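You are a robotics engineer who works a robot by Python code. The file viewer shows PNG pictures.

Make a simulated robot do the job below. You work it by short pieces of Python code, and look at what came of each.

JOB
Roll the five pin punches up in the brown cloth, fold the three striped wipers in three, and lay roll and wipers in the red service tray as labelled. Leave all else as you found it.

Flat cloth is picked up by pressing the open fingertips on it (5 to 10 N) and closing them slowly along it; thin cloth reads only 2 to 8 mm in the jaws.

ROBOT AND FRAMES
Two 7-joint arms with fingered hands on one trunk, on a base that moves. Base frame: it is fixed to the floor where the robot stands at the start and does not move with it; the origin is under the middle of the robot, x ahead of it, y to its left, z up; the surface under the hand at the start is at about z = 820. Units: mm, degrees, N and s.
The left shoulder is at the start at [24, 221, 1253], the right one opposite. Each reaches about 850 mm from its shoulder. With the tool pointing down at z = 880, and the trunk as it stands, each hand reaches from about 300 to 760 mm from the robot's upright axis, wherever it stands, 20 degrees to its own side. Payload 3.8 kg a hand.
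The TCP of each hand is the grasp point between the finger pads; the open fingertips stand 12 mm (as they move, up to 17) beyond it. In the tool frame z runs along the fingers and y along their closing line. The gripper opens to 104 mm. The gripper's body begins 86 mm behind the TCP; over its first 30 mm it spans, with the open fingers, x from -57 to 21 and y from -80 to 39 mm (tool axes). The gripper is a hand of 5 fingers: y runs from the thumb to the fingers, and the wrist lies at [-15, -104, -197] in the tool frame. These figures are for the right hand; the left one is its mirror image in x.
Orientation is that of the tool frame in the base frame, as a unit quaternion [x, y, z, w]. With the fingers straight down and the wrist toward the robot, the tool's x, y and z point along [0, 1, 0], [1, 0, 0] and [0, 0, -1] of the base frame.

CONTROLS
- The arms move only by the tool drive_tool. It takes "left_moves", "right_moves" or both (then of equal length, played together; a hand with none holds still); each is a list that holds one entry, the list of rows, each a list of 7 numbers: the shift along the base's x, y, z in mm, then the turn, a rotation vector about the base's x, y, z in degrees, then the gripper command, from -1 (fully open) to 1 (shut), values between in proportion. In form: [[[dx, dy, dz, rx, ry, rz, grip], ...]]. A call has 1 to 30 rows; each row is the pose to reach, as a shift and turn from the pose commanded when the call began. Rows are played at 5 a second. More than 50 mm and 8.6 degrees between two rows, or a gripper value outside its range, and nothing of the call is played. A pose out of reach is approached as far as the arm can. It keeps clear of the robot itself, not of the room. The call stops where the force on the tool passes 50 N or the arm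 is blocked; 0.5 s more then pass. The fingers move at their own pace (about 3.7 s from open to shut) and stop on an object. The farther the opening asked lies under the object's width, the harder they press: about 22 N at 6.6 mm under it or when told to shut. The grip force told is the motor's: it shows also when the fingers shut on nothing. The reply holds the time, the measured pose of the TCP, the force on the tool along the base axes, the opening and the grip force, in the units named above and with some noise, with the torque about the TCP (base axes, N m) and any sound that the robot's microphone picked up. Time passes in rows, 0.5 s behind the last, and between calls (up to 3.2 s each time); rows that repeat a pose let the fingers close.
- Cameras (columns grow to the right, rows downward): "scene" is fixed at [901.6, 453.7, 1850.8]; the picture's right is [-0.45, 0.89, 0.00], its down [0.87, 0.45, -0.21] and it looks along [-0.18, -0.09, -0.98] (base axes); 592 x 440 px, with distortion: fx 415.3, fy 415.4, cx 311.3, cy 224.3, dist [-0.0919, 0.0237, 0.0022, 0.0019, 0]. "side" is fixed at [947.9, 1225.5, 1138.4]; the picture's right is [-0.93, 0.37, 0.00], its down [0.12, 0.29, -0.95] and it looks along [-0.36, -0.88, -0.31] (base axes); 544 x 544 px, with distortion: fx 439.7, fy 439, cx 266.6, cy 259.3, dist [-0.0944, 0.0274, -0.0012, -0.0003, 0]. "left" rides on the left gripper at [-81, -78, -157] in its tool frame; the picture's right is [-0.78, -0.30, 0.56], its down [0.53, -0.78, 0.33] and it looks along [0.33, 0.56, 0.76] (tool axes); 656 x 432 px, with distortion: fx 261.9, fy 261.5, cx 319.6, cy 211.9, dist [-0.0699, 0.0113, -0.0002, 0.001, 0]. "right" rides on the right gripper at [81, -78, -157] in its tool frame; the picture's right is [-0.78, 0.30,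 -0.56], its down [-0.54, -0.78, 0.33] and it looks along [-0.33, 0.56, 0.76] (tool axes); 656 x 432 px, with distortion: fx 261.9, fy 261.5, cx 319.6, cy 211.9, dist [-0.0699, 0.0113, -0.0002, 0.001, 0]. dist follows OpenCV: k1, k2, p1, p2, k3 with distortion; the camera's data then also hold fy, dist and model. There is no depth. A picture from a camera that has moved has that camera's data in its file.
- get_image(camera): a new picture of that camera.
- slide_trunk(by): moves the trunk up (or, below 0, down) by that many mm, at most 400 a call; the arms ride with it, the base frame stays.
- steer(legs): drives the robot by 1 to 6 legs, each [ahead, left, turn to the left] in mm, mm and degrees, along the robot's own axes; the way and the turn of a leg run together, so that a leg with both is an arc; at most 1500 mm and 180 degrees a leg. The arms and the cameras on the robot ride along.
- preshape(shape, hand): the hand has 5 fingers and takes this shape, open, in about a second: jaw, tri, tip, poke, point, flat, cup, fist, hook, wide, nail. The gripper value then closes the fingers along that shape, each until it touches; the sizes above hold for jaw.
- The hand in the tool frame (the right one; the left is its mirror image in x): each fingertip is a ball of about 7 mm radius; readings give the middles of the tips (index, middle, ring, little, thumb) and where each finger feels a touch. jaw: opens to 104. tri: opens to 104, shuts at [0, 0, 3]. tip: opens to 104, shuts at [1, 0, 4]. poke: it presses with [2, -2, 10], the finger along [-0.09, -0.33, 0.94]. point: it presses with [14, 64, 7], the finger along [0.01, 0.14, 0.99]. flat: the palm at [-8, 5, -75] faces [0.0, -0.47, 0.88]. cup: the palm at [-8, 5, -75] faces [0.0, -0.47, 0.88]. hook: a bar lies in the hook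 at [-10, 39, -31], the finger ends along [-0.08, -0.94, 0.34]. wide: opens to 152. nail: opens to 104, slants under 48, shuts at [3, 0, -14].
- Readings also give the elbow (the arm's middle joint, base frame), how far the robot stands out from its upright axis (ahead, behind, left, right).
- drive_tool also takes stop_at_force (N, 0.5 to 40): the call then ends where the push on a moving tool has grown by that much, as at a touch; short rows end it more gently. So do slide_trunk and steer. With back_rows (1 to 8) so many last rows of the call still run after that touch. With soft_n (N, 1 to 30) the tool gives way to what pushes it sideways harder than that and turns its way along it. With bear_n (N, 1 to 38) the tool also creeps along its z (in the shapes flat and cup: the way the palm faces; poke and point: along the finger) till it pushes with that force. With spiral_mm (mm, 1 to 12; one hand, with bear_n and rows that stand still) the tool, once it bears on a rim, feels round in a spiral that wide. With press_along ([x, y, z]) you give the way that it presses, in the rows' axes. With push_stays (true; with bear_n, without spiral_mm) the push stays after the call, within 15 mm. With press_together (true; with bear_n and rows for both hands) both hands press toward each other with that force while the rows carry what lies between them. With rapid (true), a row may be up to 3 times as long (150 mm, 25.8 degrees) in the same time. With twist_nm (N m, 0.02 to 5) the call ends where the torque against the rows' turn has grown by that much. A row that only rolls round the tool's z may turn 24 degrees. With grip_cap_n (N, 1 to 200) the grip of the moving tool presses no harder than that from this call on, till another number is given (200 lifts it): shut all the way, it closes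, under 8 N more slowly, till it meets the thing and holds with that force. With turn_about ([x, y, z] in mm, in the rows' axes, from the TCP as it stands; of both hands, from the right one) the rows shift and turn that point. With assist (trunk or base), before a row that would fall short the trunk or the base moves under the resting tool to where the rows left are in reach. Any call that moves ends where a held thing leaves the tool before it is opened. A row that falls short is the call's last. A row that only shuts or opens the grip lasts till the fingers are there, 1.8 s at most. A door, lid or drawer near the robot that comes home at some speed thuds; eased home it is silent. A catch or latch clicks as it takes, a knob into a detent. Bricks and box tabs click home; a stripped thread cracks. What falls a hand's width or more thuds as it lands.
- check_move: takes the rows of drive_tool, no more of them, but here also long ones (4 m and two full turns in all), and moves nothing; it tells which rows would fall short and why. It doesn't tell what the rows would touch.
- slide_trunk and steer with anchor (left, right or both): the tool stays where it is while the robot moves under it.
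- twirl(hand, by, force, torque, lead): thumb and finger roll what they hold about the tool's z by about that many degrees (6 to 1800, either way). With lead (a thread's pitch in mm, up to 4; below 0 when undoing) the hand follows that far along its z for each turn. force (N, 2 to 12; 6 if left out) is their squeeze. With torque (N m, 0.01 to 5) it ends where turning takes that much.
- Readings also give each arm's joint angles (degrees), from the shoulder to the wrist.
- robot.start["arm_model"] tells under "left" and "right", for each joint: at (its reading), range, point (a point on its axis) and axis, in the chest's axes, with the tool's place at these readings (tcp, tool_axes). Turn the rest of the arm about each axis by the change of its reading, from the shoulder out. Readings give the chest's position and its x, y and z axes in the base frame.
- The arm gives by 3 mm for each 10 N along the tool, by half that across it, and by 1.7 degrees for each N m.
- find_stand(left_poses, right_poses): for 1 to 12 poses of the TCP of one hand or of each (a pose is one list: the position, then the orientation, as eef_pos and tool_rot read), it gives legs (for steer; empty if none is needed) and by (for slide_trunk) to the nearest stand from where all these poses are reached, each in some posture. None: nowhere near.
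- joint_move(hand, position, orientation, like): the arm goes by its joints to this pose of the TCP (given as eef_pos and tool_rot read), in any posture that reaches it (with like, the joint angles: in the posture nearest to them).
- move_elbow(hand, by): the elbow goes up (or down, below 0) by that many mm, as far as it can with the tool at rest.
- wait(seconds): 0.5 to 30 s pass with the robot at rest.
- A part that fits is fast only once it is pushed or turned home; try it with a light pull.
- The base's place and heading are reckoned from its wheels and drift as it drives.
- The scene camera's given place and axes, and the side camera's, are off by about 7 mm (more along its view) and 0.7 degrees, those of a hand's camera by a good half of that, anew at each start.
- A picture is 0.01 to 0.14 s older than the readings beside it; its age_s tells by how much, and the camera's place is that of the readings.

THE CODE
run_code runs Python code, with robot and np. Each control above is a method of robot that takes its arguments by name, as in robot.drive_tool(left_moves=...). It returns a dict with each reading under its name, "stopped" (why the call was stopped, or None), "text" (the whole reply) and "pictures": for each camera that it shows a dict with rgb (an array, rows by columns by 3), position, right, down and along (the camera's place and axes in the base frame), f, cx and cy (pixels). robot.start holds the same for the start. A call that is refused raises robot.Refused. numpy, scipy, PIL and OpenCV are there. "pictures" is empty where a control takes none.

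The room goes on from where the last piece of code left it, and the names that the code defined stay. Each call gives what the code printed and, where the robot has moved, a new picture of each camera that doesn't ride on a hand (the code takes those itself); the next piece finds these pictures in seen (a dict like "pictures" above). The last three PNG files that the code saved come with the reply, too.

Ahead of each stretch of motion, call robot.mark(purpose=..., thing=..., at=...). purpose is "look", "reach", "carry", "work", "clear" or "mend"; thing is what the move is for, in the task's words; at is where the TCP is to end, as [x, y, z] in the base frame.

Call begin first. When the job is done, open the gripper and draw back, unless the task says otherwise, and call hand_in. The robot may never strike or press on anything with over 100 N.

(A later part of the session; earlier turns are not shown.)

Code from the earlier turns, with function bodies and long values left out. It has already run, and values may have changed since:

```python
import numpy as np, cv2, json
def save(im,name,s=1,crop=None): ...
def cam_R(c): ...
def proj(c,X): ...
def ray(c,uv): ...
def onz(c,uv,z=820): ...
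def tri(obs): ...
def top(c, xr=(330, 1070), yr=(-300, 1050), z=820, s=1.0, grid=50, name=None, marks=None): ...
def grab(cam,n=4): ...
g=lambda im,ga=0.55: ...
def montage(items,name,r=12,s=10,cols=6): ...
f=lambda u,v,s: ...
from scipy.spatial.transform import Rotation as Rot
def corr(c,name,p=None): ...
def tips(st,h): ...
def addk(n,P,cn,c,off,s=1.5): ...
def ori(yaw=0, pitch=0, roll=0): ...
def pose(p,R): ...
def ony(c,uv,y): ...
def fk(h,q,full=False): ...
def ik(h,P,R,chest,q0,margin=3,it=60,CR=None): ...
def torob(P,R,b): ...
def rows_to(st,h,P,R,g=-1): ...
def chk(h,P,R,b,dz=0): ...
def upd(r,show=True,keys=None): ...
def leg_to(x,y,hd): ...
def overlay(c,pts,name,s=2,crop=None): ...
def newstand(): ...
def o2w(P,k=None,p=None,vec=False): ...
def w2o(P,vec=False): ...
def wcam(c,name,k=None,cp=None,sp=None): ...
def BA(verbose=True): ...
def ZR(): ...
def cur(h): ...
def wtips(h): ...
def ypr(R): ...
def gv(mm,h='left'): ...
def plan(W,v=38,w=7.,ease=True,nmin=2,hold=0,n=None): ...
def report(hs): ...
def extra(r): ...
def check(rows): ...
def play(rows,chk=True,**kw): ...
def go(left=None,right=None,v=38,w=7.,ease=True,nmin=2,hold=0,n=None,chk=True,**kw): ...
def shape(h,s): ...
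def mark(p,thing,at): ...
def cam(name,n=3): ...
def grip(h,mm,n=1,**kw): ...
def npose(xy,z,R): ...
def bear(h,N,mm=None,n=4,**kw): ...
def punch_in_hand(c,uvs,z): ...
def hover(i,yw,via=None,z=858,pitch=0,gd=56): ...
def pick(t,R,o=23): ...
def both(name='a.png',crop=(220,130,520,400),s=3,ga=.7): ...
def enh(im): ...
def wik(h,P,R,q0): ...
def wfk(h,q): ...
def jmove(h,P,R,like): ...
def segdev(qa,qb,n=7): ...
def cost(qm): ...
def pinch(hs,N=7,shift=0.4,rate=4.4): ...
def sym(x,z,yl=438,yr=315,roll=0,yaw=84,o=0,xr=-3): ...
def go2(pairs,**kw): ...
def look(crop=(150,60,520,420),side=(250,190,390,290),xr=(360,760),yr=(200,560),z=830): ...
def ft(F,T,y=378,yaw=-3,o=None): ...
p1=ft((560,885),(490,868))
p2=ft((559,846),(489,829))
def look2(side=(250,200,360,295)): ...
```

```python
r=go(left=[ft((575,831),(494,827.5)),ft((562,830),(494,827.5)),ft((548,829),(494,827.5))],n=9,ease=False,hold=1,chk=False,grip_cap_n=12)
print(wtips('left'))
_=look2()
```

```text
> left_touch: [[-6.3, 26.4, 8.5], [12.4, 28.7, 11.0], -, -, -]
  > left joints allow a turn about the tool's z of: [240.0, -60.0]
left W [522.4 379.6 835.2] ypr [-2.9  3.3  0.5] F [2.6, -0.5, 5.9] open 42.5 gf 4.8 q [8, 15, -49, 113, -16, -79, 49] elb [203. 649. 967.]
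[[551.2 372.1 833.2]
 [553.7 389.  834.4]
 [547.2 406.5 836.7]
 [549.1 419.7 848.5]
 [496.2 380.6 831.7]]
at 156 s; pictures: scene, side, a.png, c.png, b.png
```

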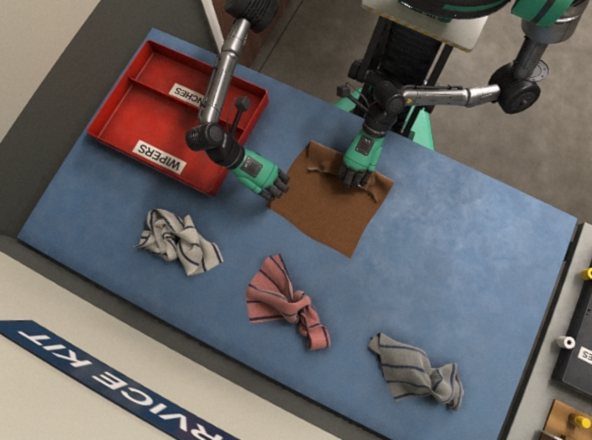

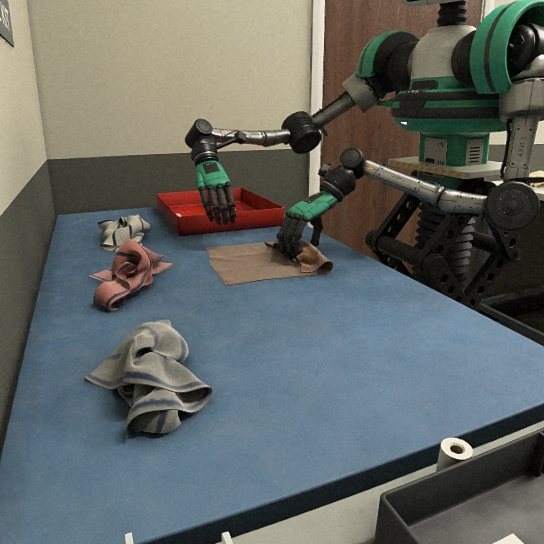

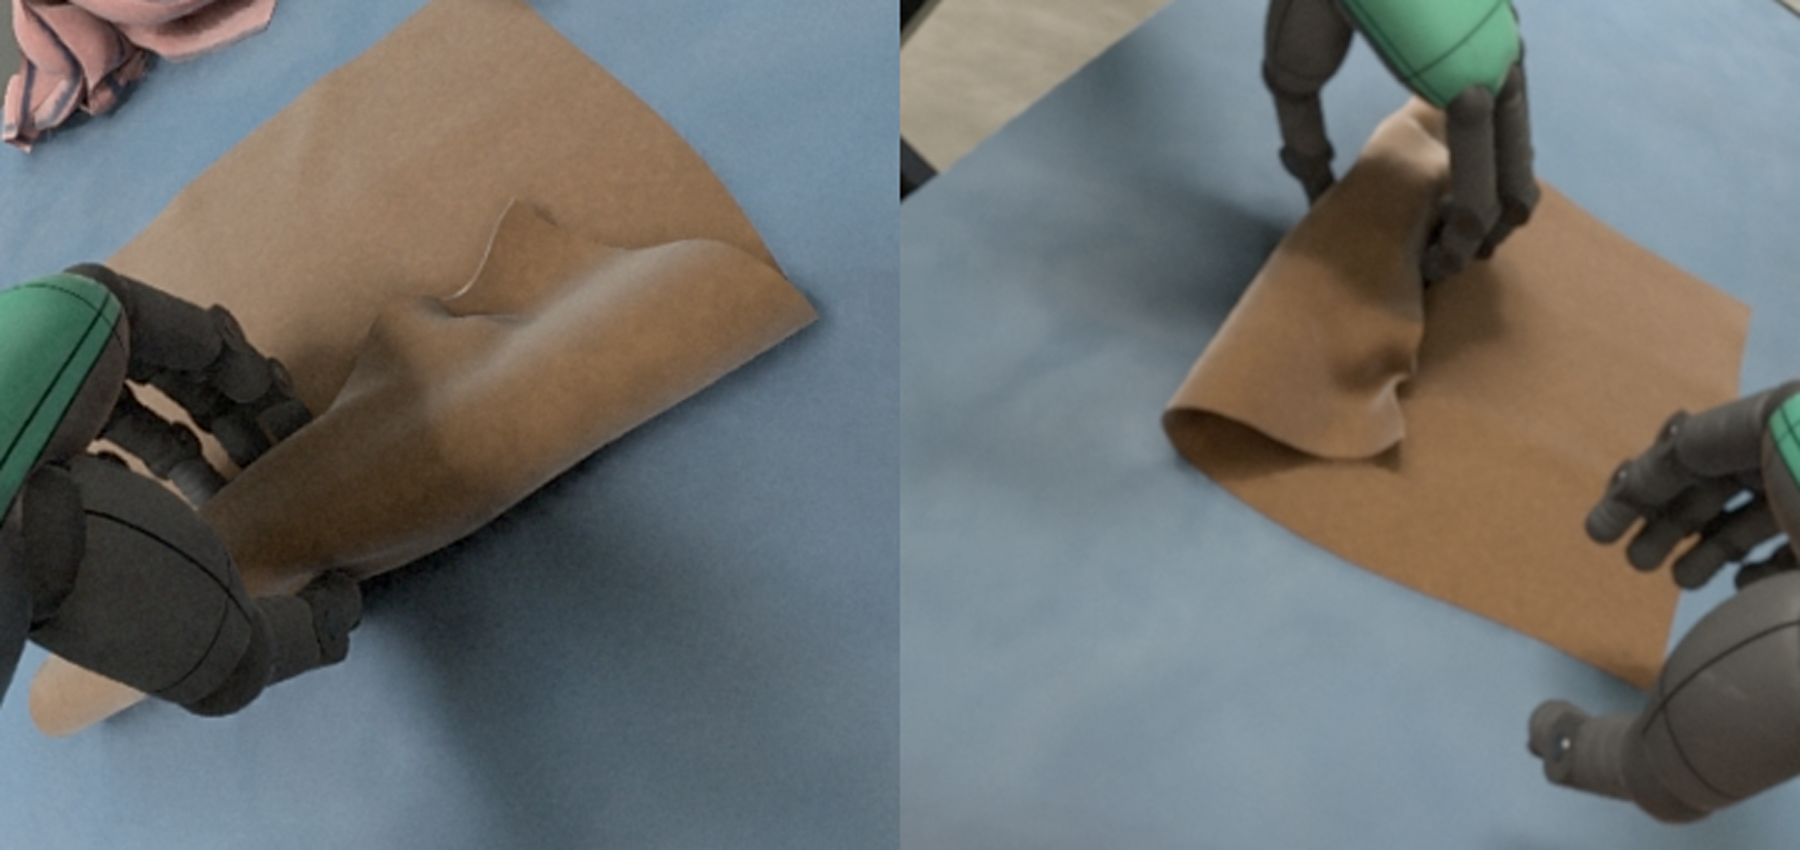

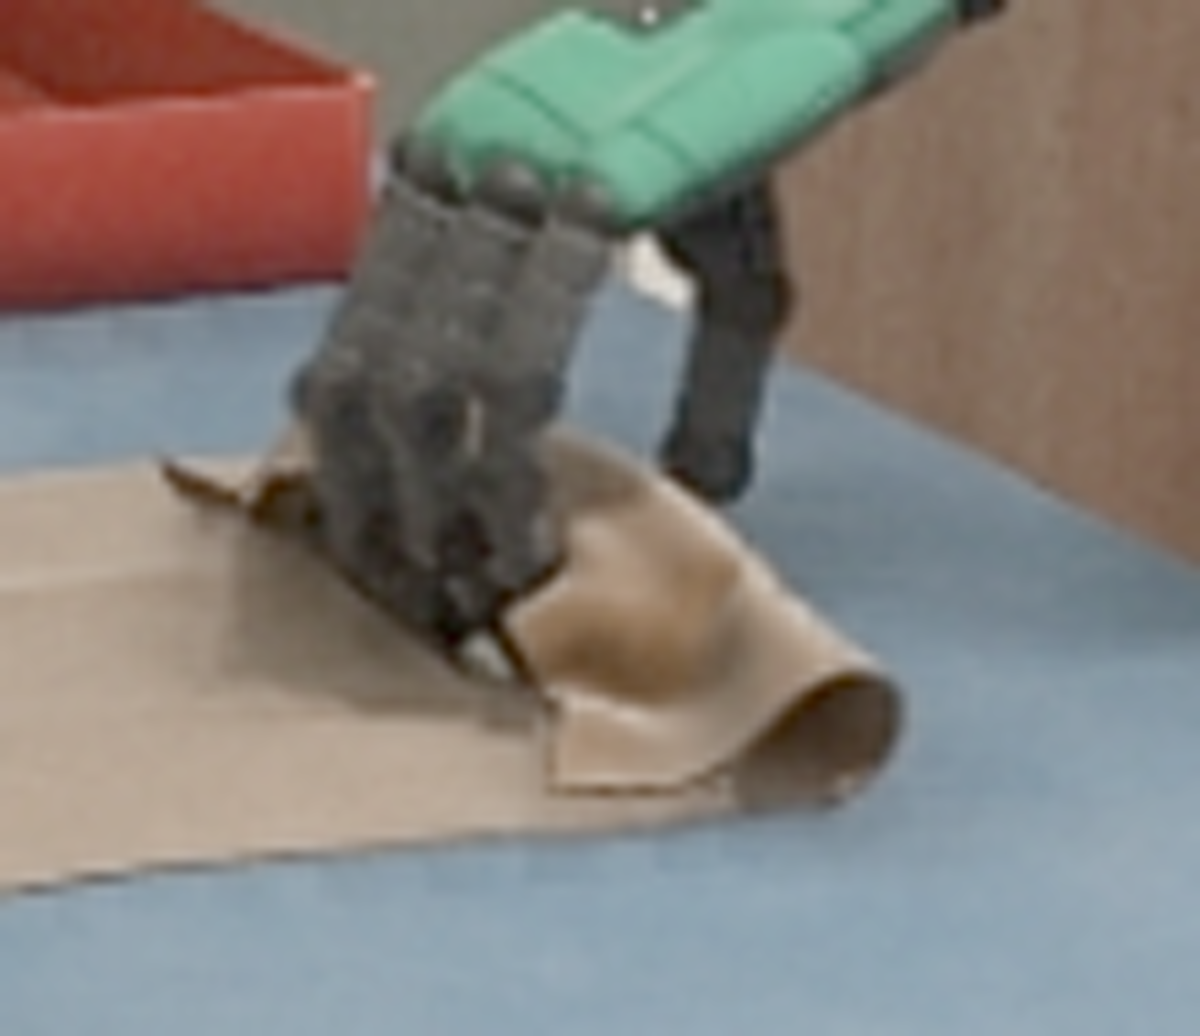

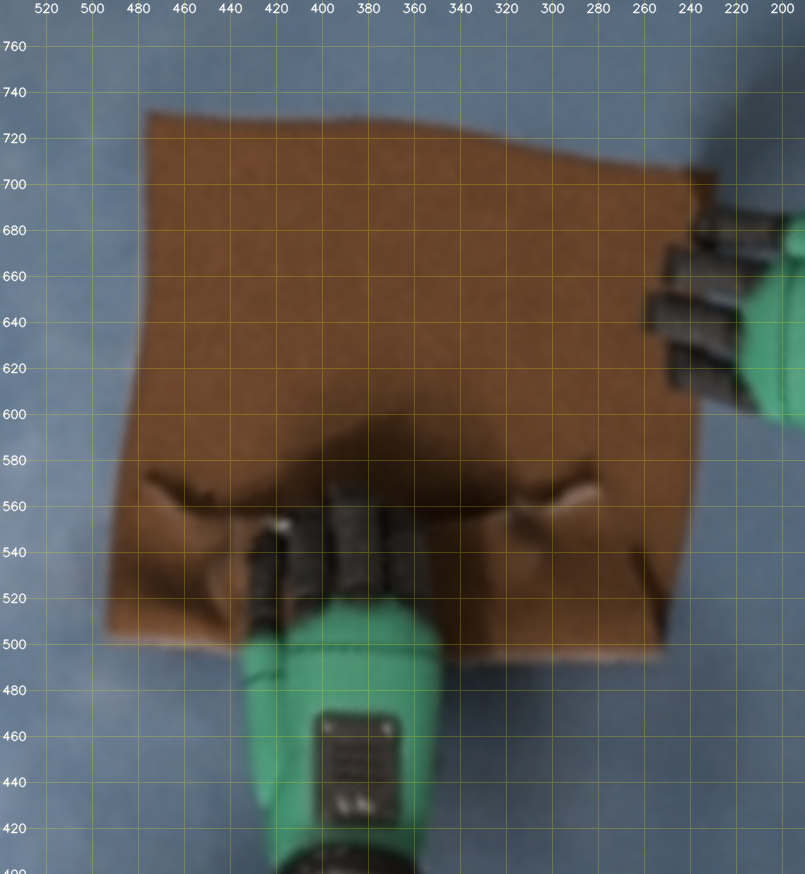

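```python
r=go(left=[ft((557,843),(493,830)),ft((566,850),(492,829))],n=5,ease=False,chk=False)
print(wtips('left'))
_=look2()
```

```text
> left joints allow a turn about the tool's z of: [280.0, -40.0]
left W [526.2 377.  839.6] ypr [-3.1 15.9  0. ] F [0.2, -0.1, 0.2] open 61.9 gf 0.0 q [4, 18, -53, 114, -31, -69, 58] elb [182. 665. 968.]
[[562.4 368.5 845.3]
 [564.6 386.6 846.3]
 [565.9 403.5 850.7]
 [564.4 417.6 862.2]
 [490.7 378.9 825.9]]
at 157 s; pictures: scene, side, a.png, c.png, b.png
```

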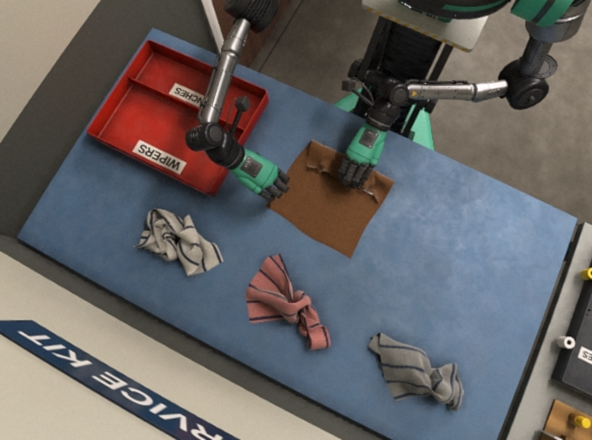

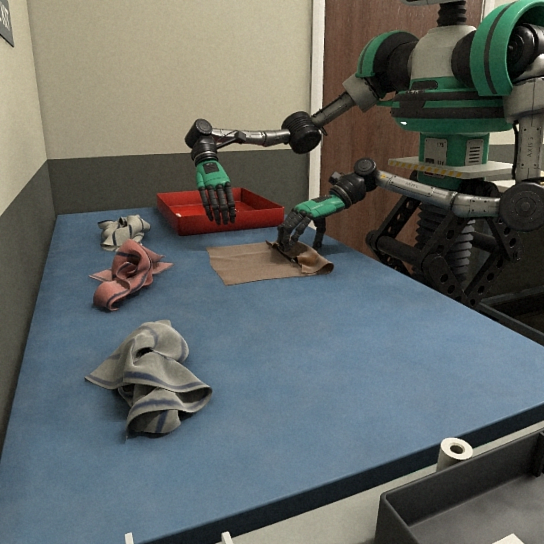

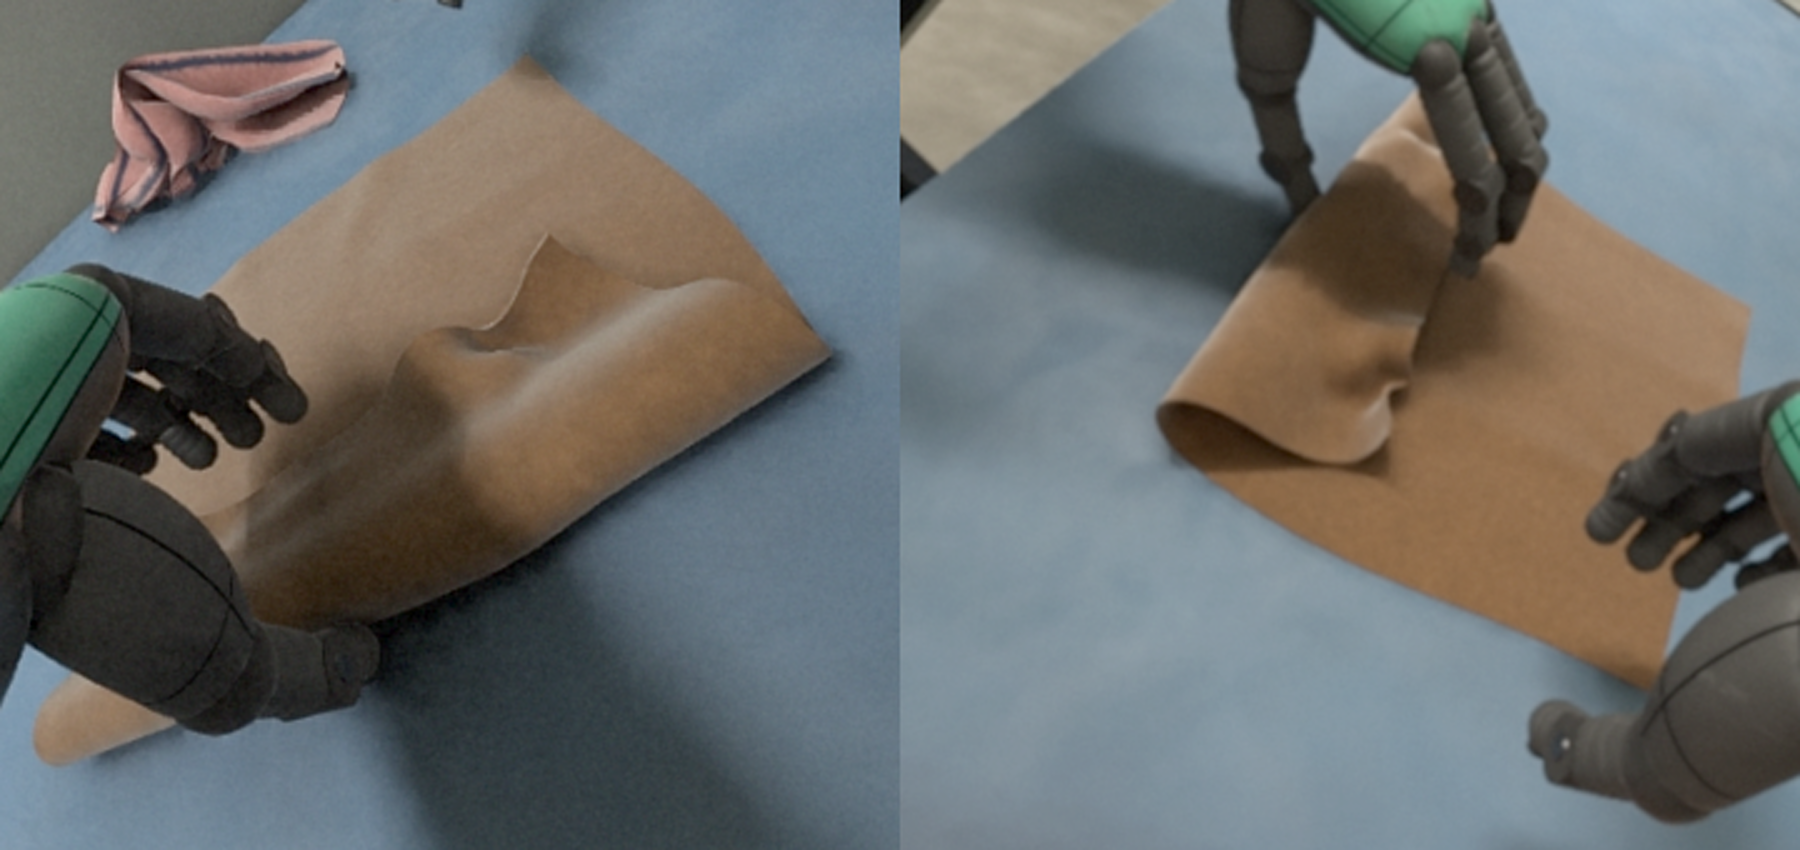

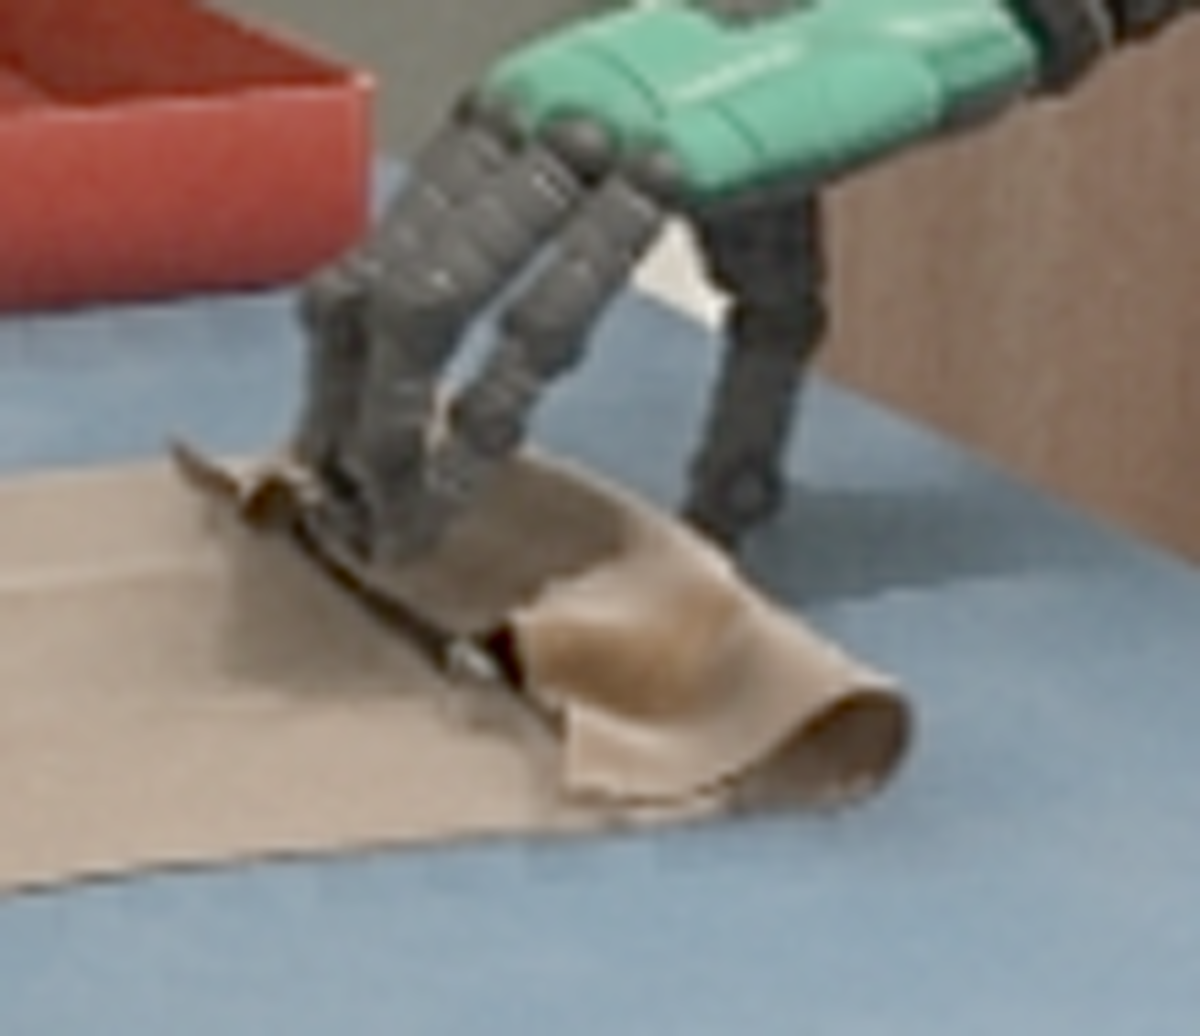

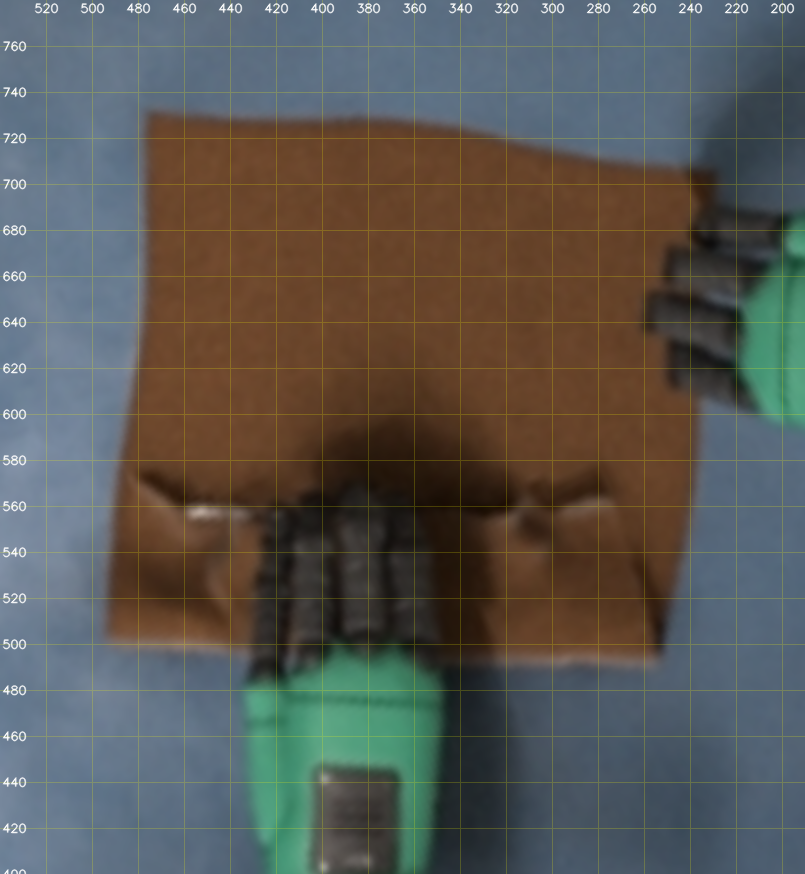

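```python
sc=cam('scene',4); im=top(sc,xr=(660,760),yr=(200,520),z=818.5,s=4,grid=20,name='b.png')
def brown(im):
    a=im.astype(float); return (a[...,0]>a[...,2]*1.25)&(a[...,0]>45)
imn=top(sc,xr=(660,760),yr=(200,520),z=818.5,s=1,grid=0); m=brown(imn)
for y in (235,250,270,290,310,400,420,440,460,470):
    col=m[:,520-y]; print(y,760-np.argmax(col),end='; ')
for x in (715,700,690): 
    row=np.where(m[760-x])[0]; print(x,520-row.min(),520-row.max())
mark('reach','brown cloth',[708,438,829])
RL,RR=ori(-88,1.5),ori(84,1.5)
go(left=[([560,385,880],ori(-15,10),55),([670,430,880],ori(-70,3),52),([708,438,852],RL,52)],right=[([655,230,888],ori(84,0,7),50),([682,255,875],RR,52),([689,268,853],RR,52)],v=26)
a=[cam('left',2),cam('right',2)]
save(np.hstack([top(a[0],xr=(640,780),yr=(360,520),z=819,s=5,grid=20,marks=wtips('left')[[0,1,4]]),top(a[1],xr=(640,780),yr=(190,350),z=819,s=5,grid=20,marks=wtips('right')[[0,1,4]])]),'a.png')
```

```text
235 704; 250 705; 270 706; 290 710; 310 714; 400 725; 420 725; 440 726; 460 727; 470 728; 715 477 312
700 476 227
690 476 227
  > left joints allow a turn about the tool's z of: [10.0, -170.0]
  > right joints allow a turn about the tool's z of: [190.0, -30.0]
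left W [707.9 439.1 851.4] ypr [-87.9   1.6  -0.2] F [0.1, 0.3, -0.4] open 53.3 gf 0.0 q [58, 12, -48, 43, 82, -72, -76] elb [ 403.  640. 1102.]
right W [689.1 268.1 853.1] ypr [84.1  1.6  0.1] F [0.0, 0.1, 0.4] open 50.8 gf 0.1 q [48, 19, -38, 57, 75, -76, -72] elb [ 376.   76. 1073.]
at 161 s; pictures: scene, side, b.png, a.png
```

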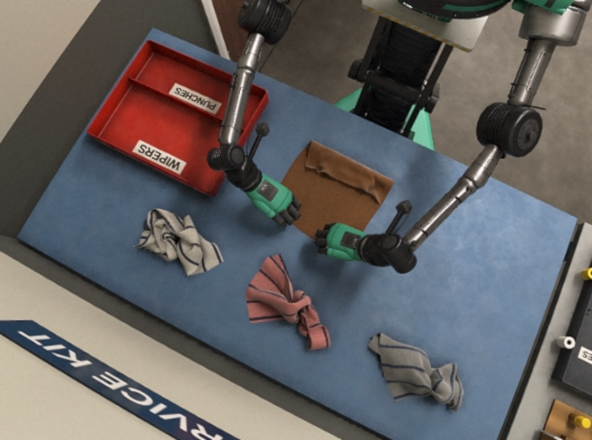

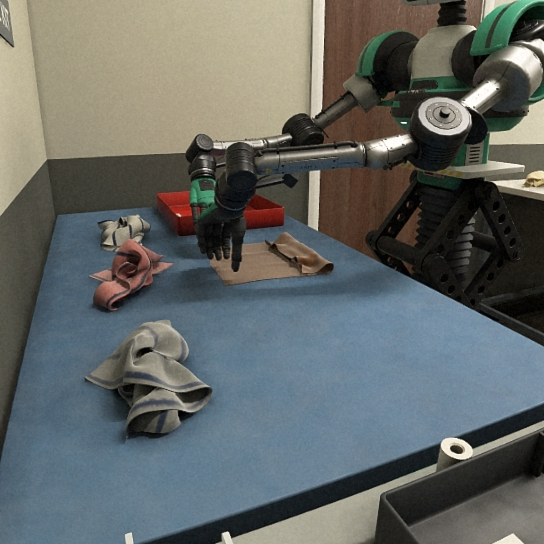

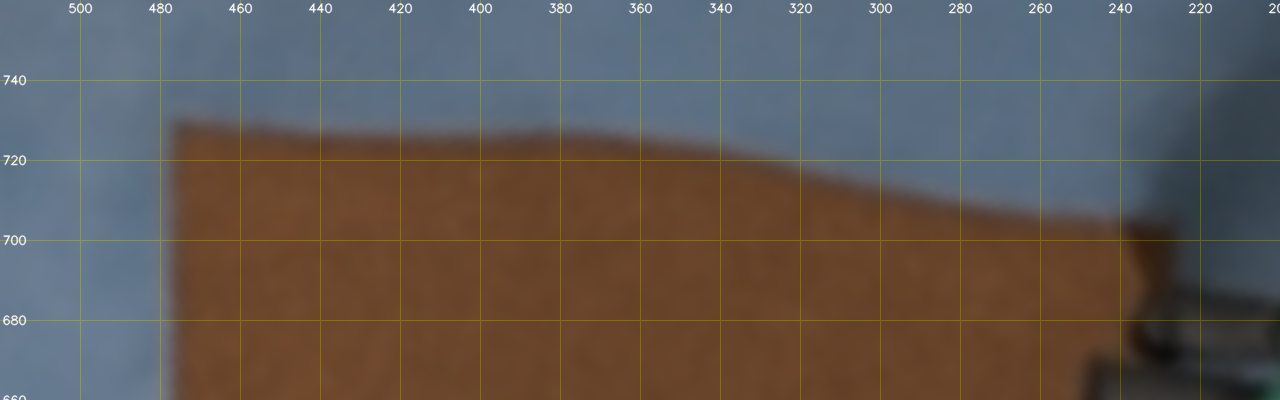

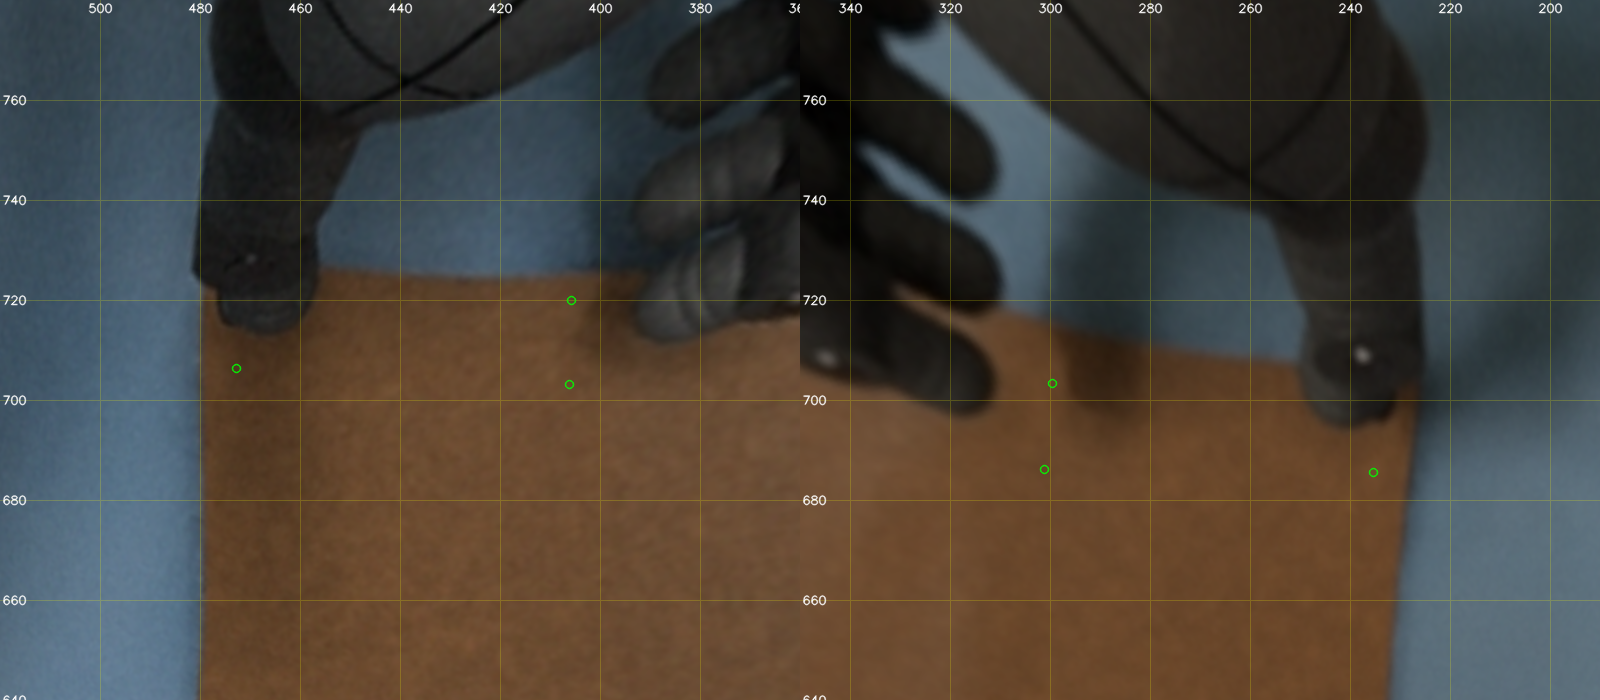

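```python
xl=np.array([708,438]);xr_=np.array([692,268])
go(left=[([*xl,832],RL,52)],right=[([*xr_,834],RR,52)],n=3)
mark('work','brown cloth',[450,420,850])
pinch({'left':(xl,RL,52,829),'right':(xr_,RR,52,831)},shift=0.35)
(Pl,Rl),(Pr,Rr)=cur('left'),cur('right')
go(left=[(Pl+[-3,0,30],Rl,0)],right=[(Pr+[-3,0,28],Rr,0)],v=10,chk=False)
_=look()
```

```text
> left joints allow a turn about the tool's z of: [10.0, -170.0]
  > right joints allow a turn about the tool's z of: [180.0, -20.0]
left W [707.9 437.3 832.1] ypr [-87.9   1.6  -0.2] F [0.0, 0.0, 0.2] open 53.3 gf 0.1 q [58, 10, -48, 38, 82, -70, -79] elb [ 404.  629. 1101.]
right W [691.7 267.5 833.9] ypr [84.1  1.1 -0.1] F [0.0, 0.3, 0.5] open 50.8 gf 0.0 q [49, 18, -38, 52, 74, -74, -75] elb [ 378.   84. 1072.]
  > left_mean force: [-0.37, 0.14, 5.29]
  > right_mean force: [0.22, -0.25, 7.0]
  > left joints allow a turn about the tool's z of: [0.0, -160.0]
  > right joints allow a turn about the tool's z of: [180.0, -20.0]
left W [708.  437.7 826. ] ypr [-87.9   0.9   0.5] F [-0.7, 0.2, 7.2] open 53.3 gf 0.1 q [57, 10, -48, 37, 81, -69, -80] elb [ 405.  625. 1100.]
right W [692.1 269.  830. ] ypr [84.1  1.3 -0.1] F [0.4, -0.3, 7.4] open 51.8 gf 0.1 q [49, 17, -38, 50, 74, -74, -76] elb [ 380.   88. 1073.]
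[703.3 404.9 822.4 720.2 404.4 823.1 706.6 471.5 822.2]
[689.3 302.1 827.  706.4 300.5 826.9 688.6 235.3 826.2]
  > left_mean force: [0.14, 1.51, 7.49]
  > right_mean force: [-0.67, -1.01, 7.83]
  > left joints allow a turn about the tool's z of: [0.0, -160.0]
  > right joints allow a turn about the tool's z of: [180.0, -20.0]
left W [708.3 419.3 825. ] ypr [-87.9   1.6   0.4] F [0.4, 1.4, 7.0] open 7.6 gf 22.0 q [58, 7, -48, 34, 81, -68, -80] elb [ 407.  611. 1103.]
right W [693.5 286.8 828.5] ypr [84.1  2.  -0. ] F [-1.1, -0.8, 8.4] open 9.4 gf 22.0 q [50, 15, -38, 49, 74, -73, -76] elb [ 383.   99. 1073.]
left [[-5.9, 10.9, 3.6], [11.2, 10.6, 2.9], [28.7, 7.9, -0.1], [43.2, 10.3, -12.1], [-1.0, -3.6, -0.2]]
right [[5.2, 11.2, 2.4], [-10.9, 10.5, 1.0], [-28.4, 9.1, 0.1], [-43.2, 9.5, -13.3], [0.6, -0.9, -1.0]]
  > left joints allow a turn about the tool's z of: [10.0, -170.0]
  > right joints allow a turn about the tool's z of: [180.0, -20.0]
left W [706.2 419.8 850.7] ypr [-87.9   1.4   0.3] F [-0.6, 0.0, -0.3] open 6.5 gf 21.8 q [57, 11, -48, 44, 80, -70, -74] elb [ 403.  631. 1099.]
right W [690.6 286.3 852.1] ypr [84.1  1.6  0.1] F [0.2, 0.2, 0.0] open 8.3 gf 21.7 q [49, 17, -38, 56, 74, -75, -71] elb [ 379.   87. 1072.]
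at 168 s; pictures: scene, side, a.png, c.png, b.png
```

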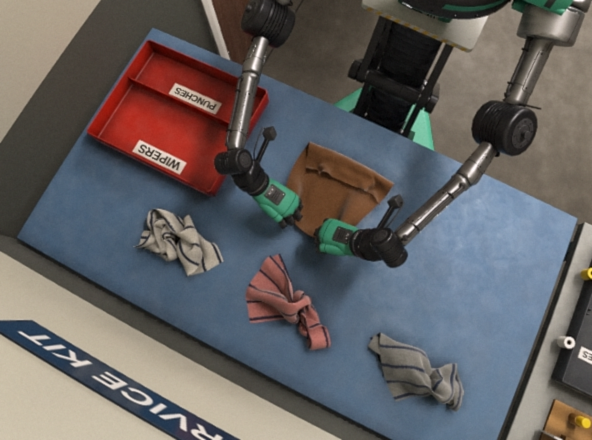

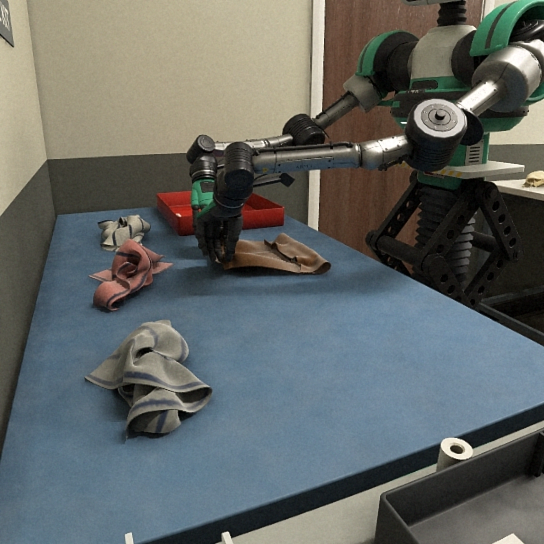

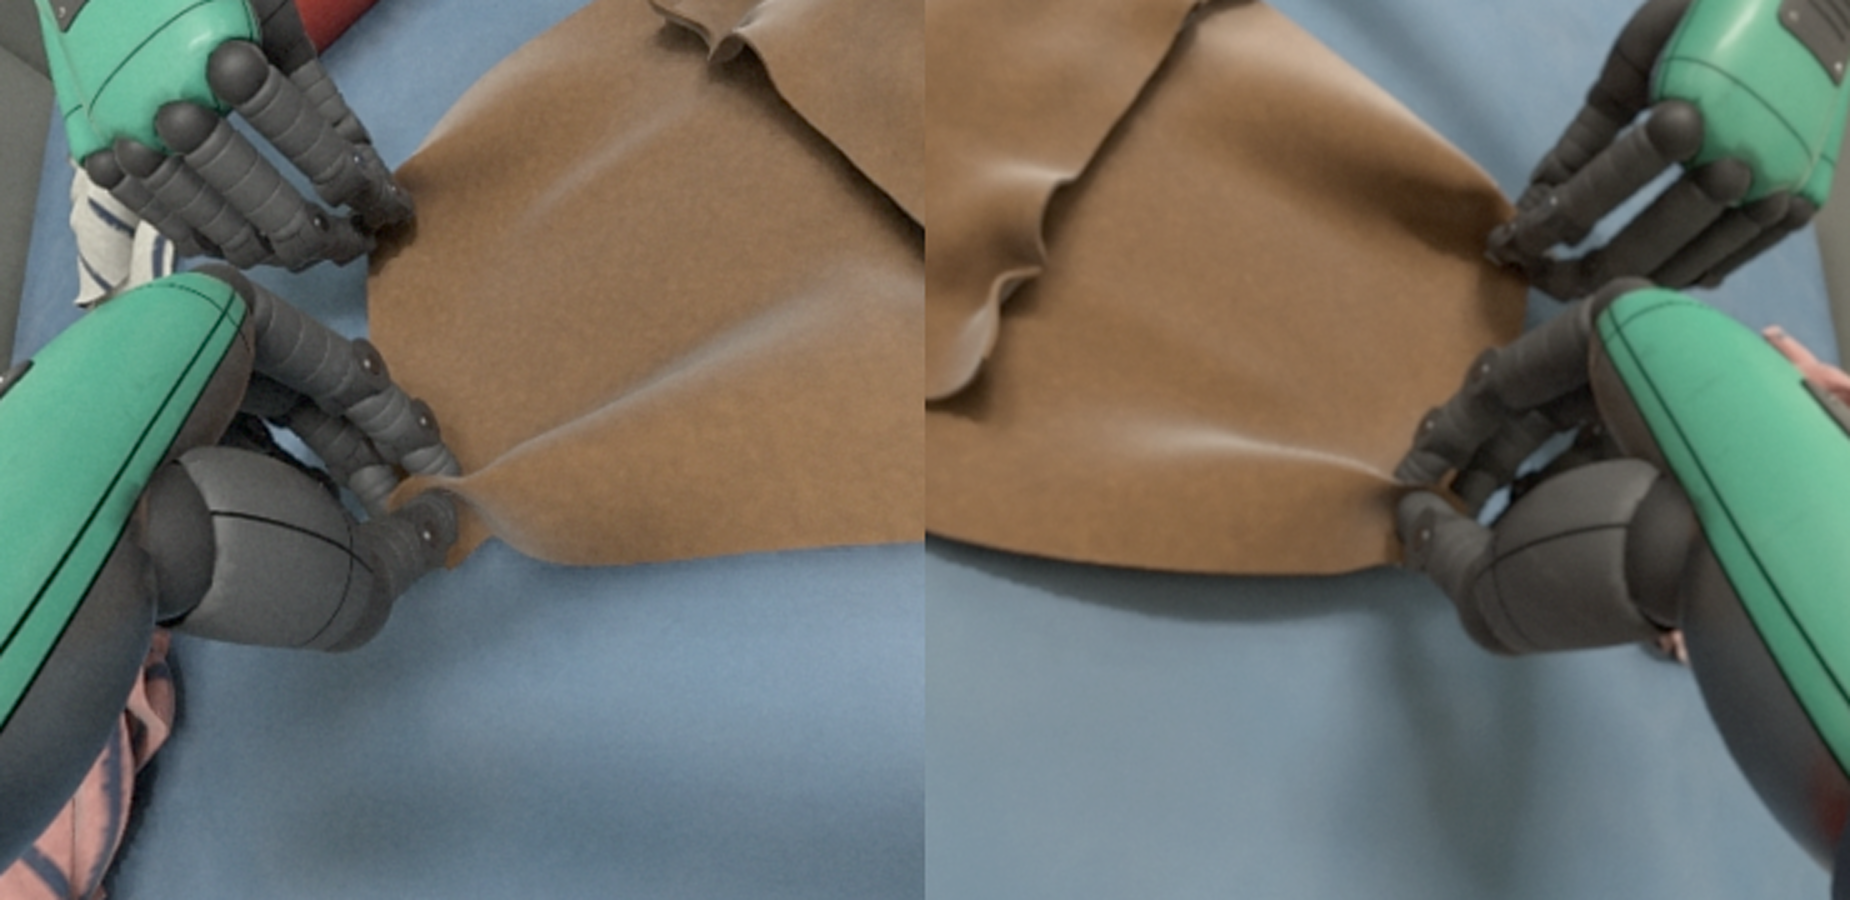

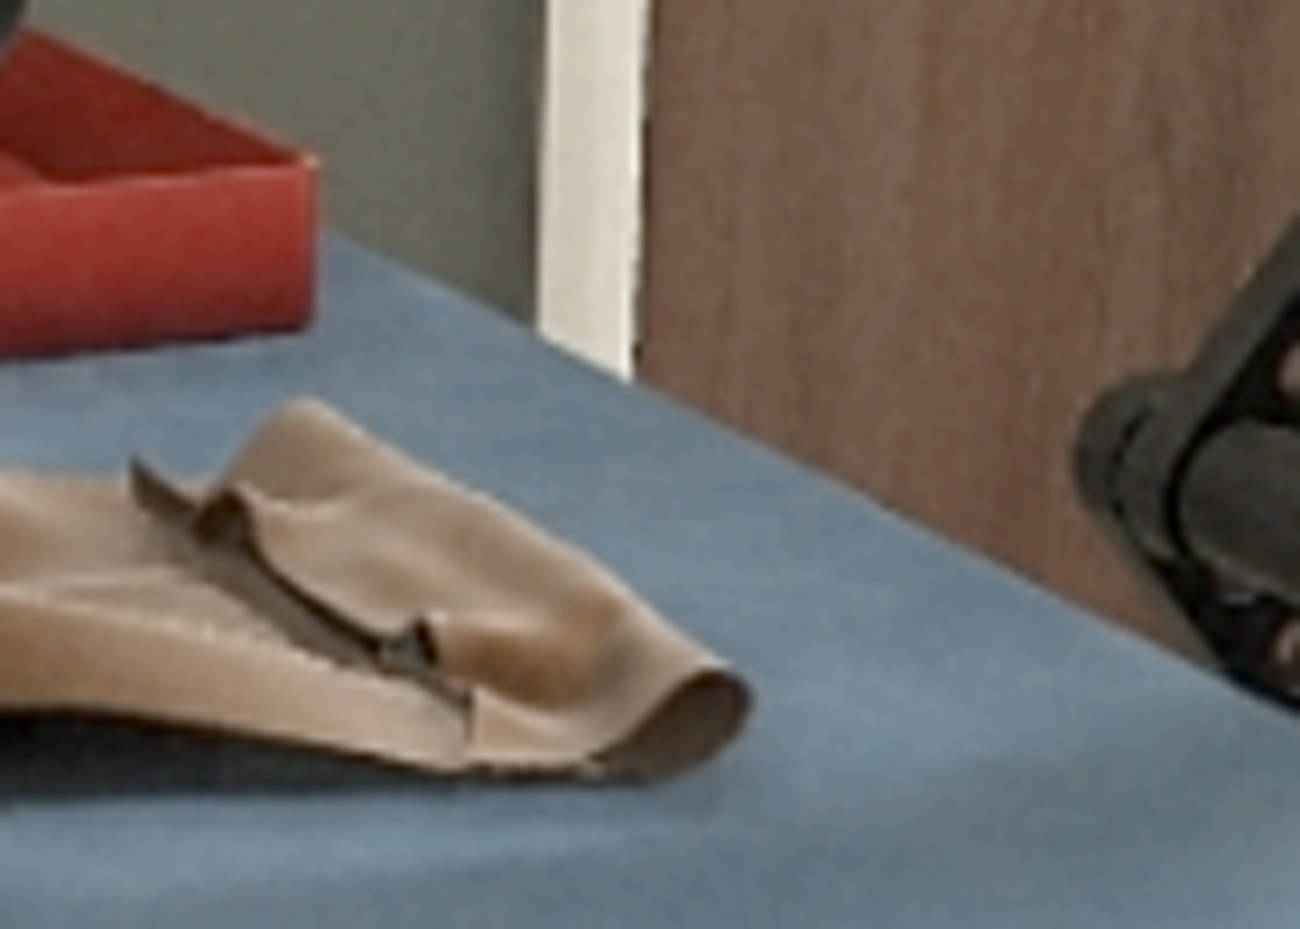

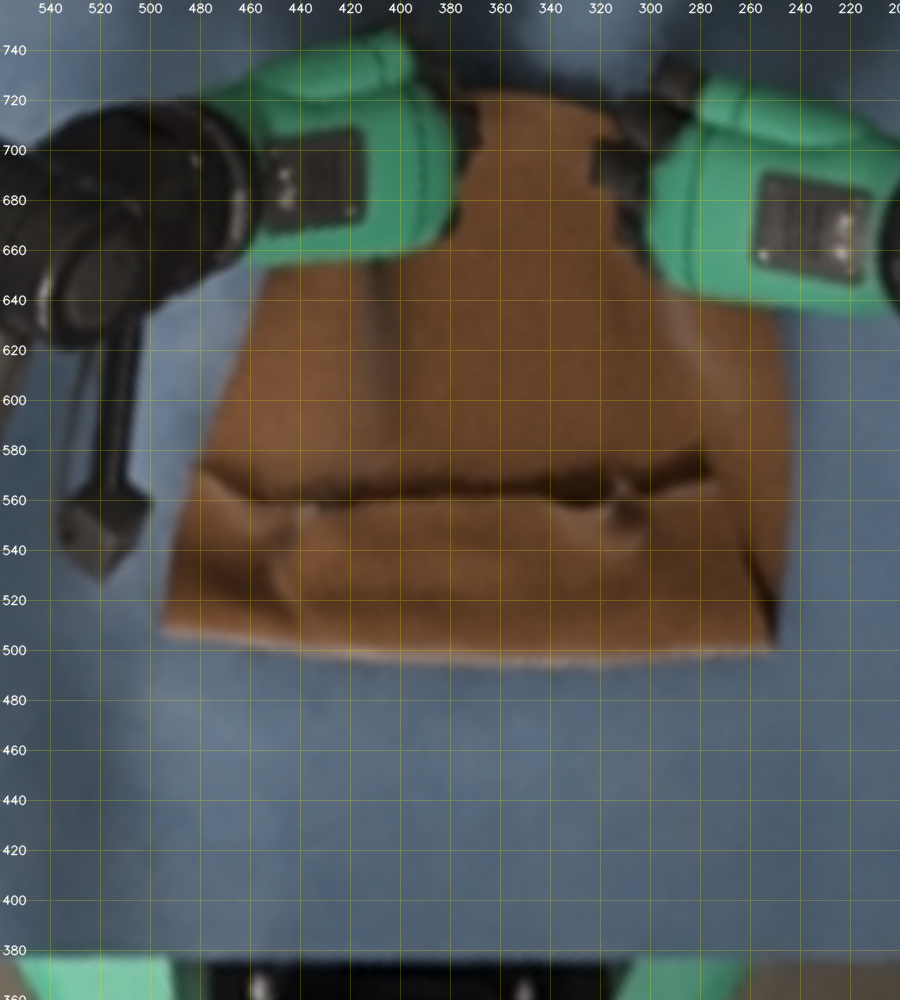

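```python
def pr(pl,prr,roll,o=0,yl=-86,yr=84):
    T=Rot.from_euler('y',roll,degrees=True); return (pl,T*ori(yl),o),(prr,T*ori(yr),o)
end=[pr([470,438,930],[479,304,923],-22),pr([442,438,868],[455,304,868],-22)]
first=[pr([660,428,923],[652,294,917],-8),pr([600,436,960],[596,302,950],-15),pr([540,438,964],[543,304,954],-20)]
print(check(plan({'left':[w[0] for w in first+end],'right':[w[1] for w in first+end]})))
go2(first,v=22)
_=look()
```

```text
every row is in reach
  > left joints allow a turn about the tool's z of: [190.0, -150.0]
  > right joints allow a turn about the tool's z of: [100.0, -200.0]
left W [540.  437.8 963.9] ypr [-85.8   1.5  19.5] F [0.5, -0.5, 0.1] open 6.5 gf 22.1 q [34, 48, -46, 125, 61, -63, -35] elb [ 283.  799. 1082.]
right W [542.9 304.5 953.9] ypr [ 83.4   2.4 -19.7] F [0.5, 0.4, 0.2] open 8.3 gf 21.9 q [22, 42, -33, 124, 58, -67, -42] elb [ 259.  -29. 1048.]
at 171 s; pictures: scene, side, a.png, c.png, b.png
```

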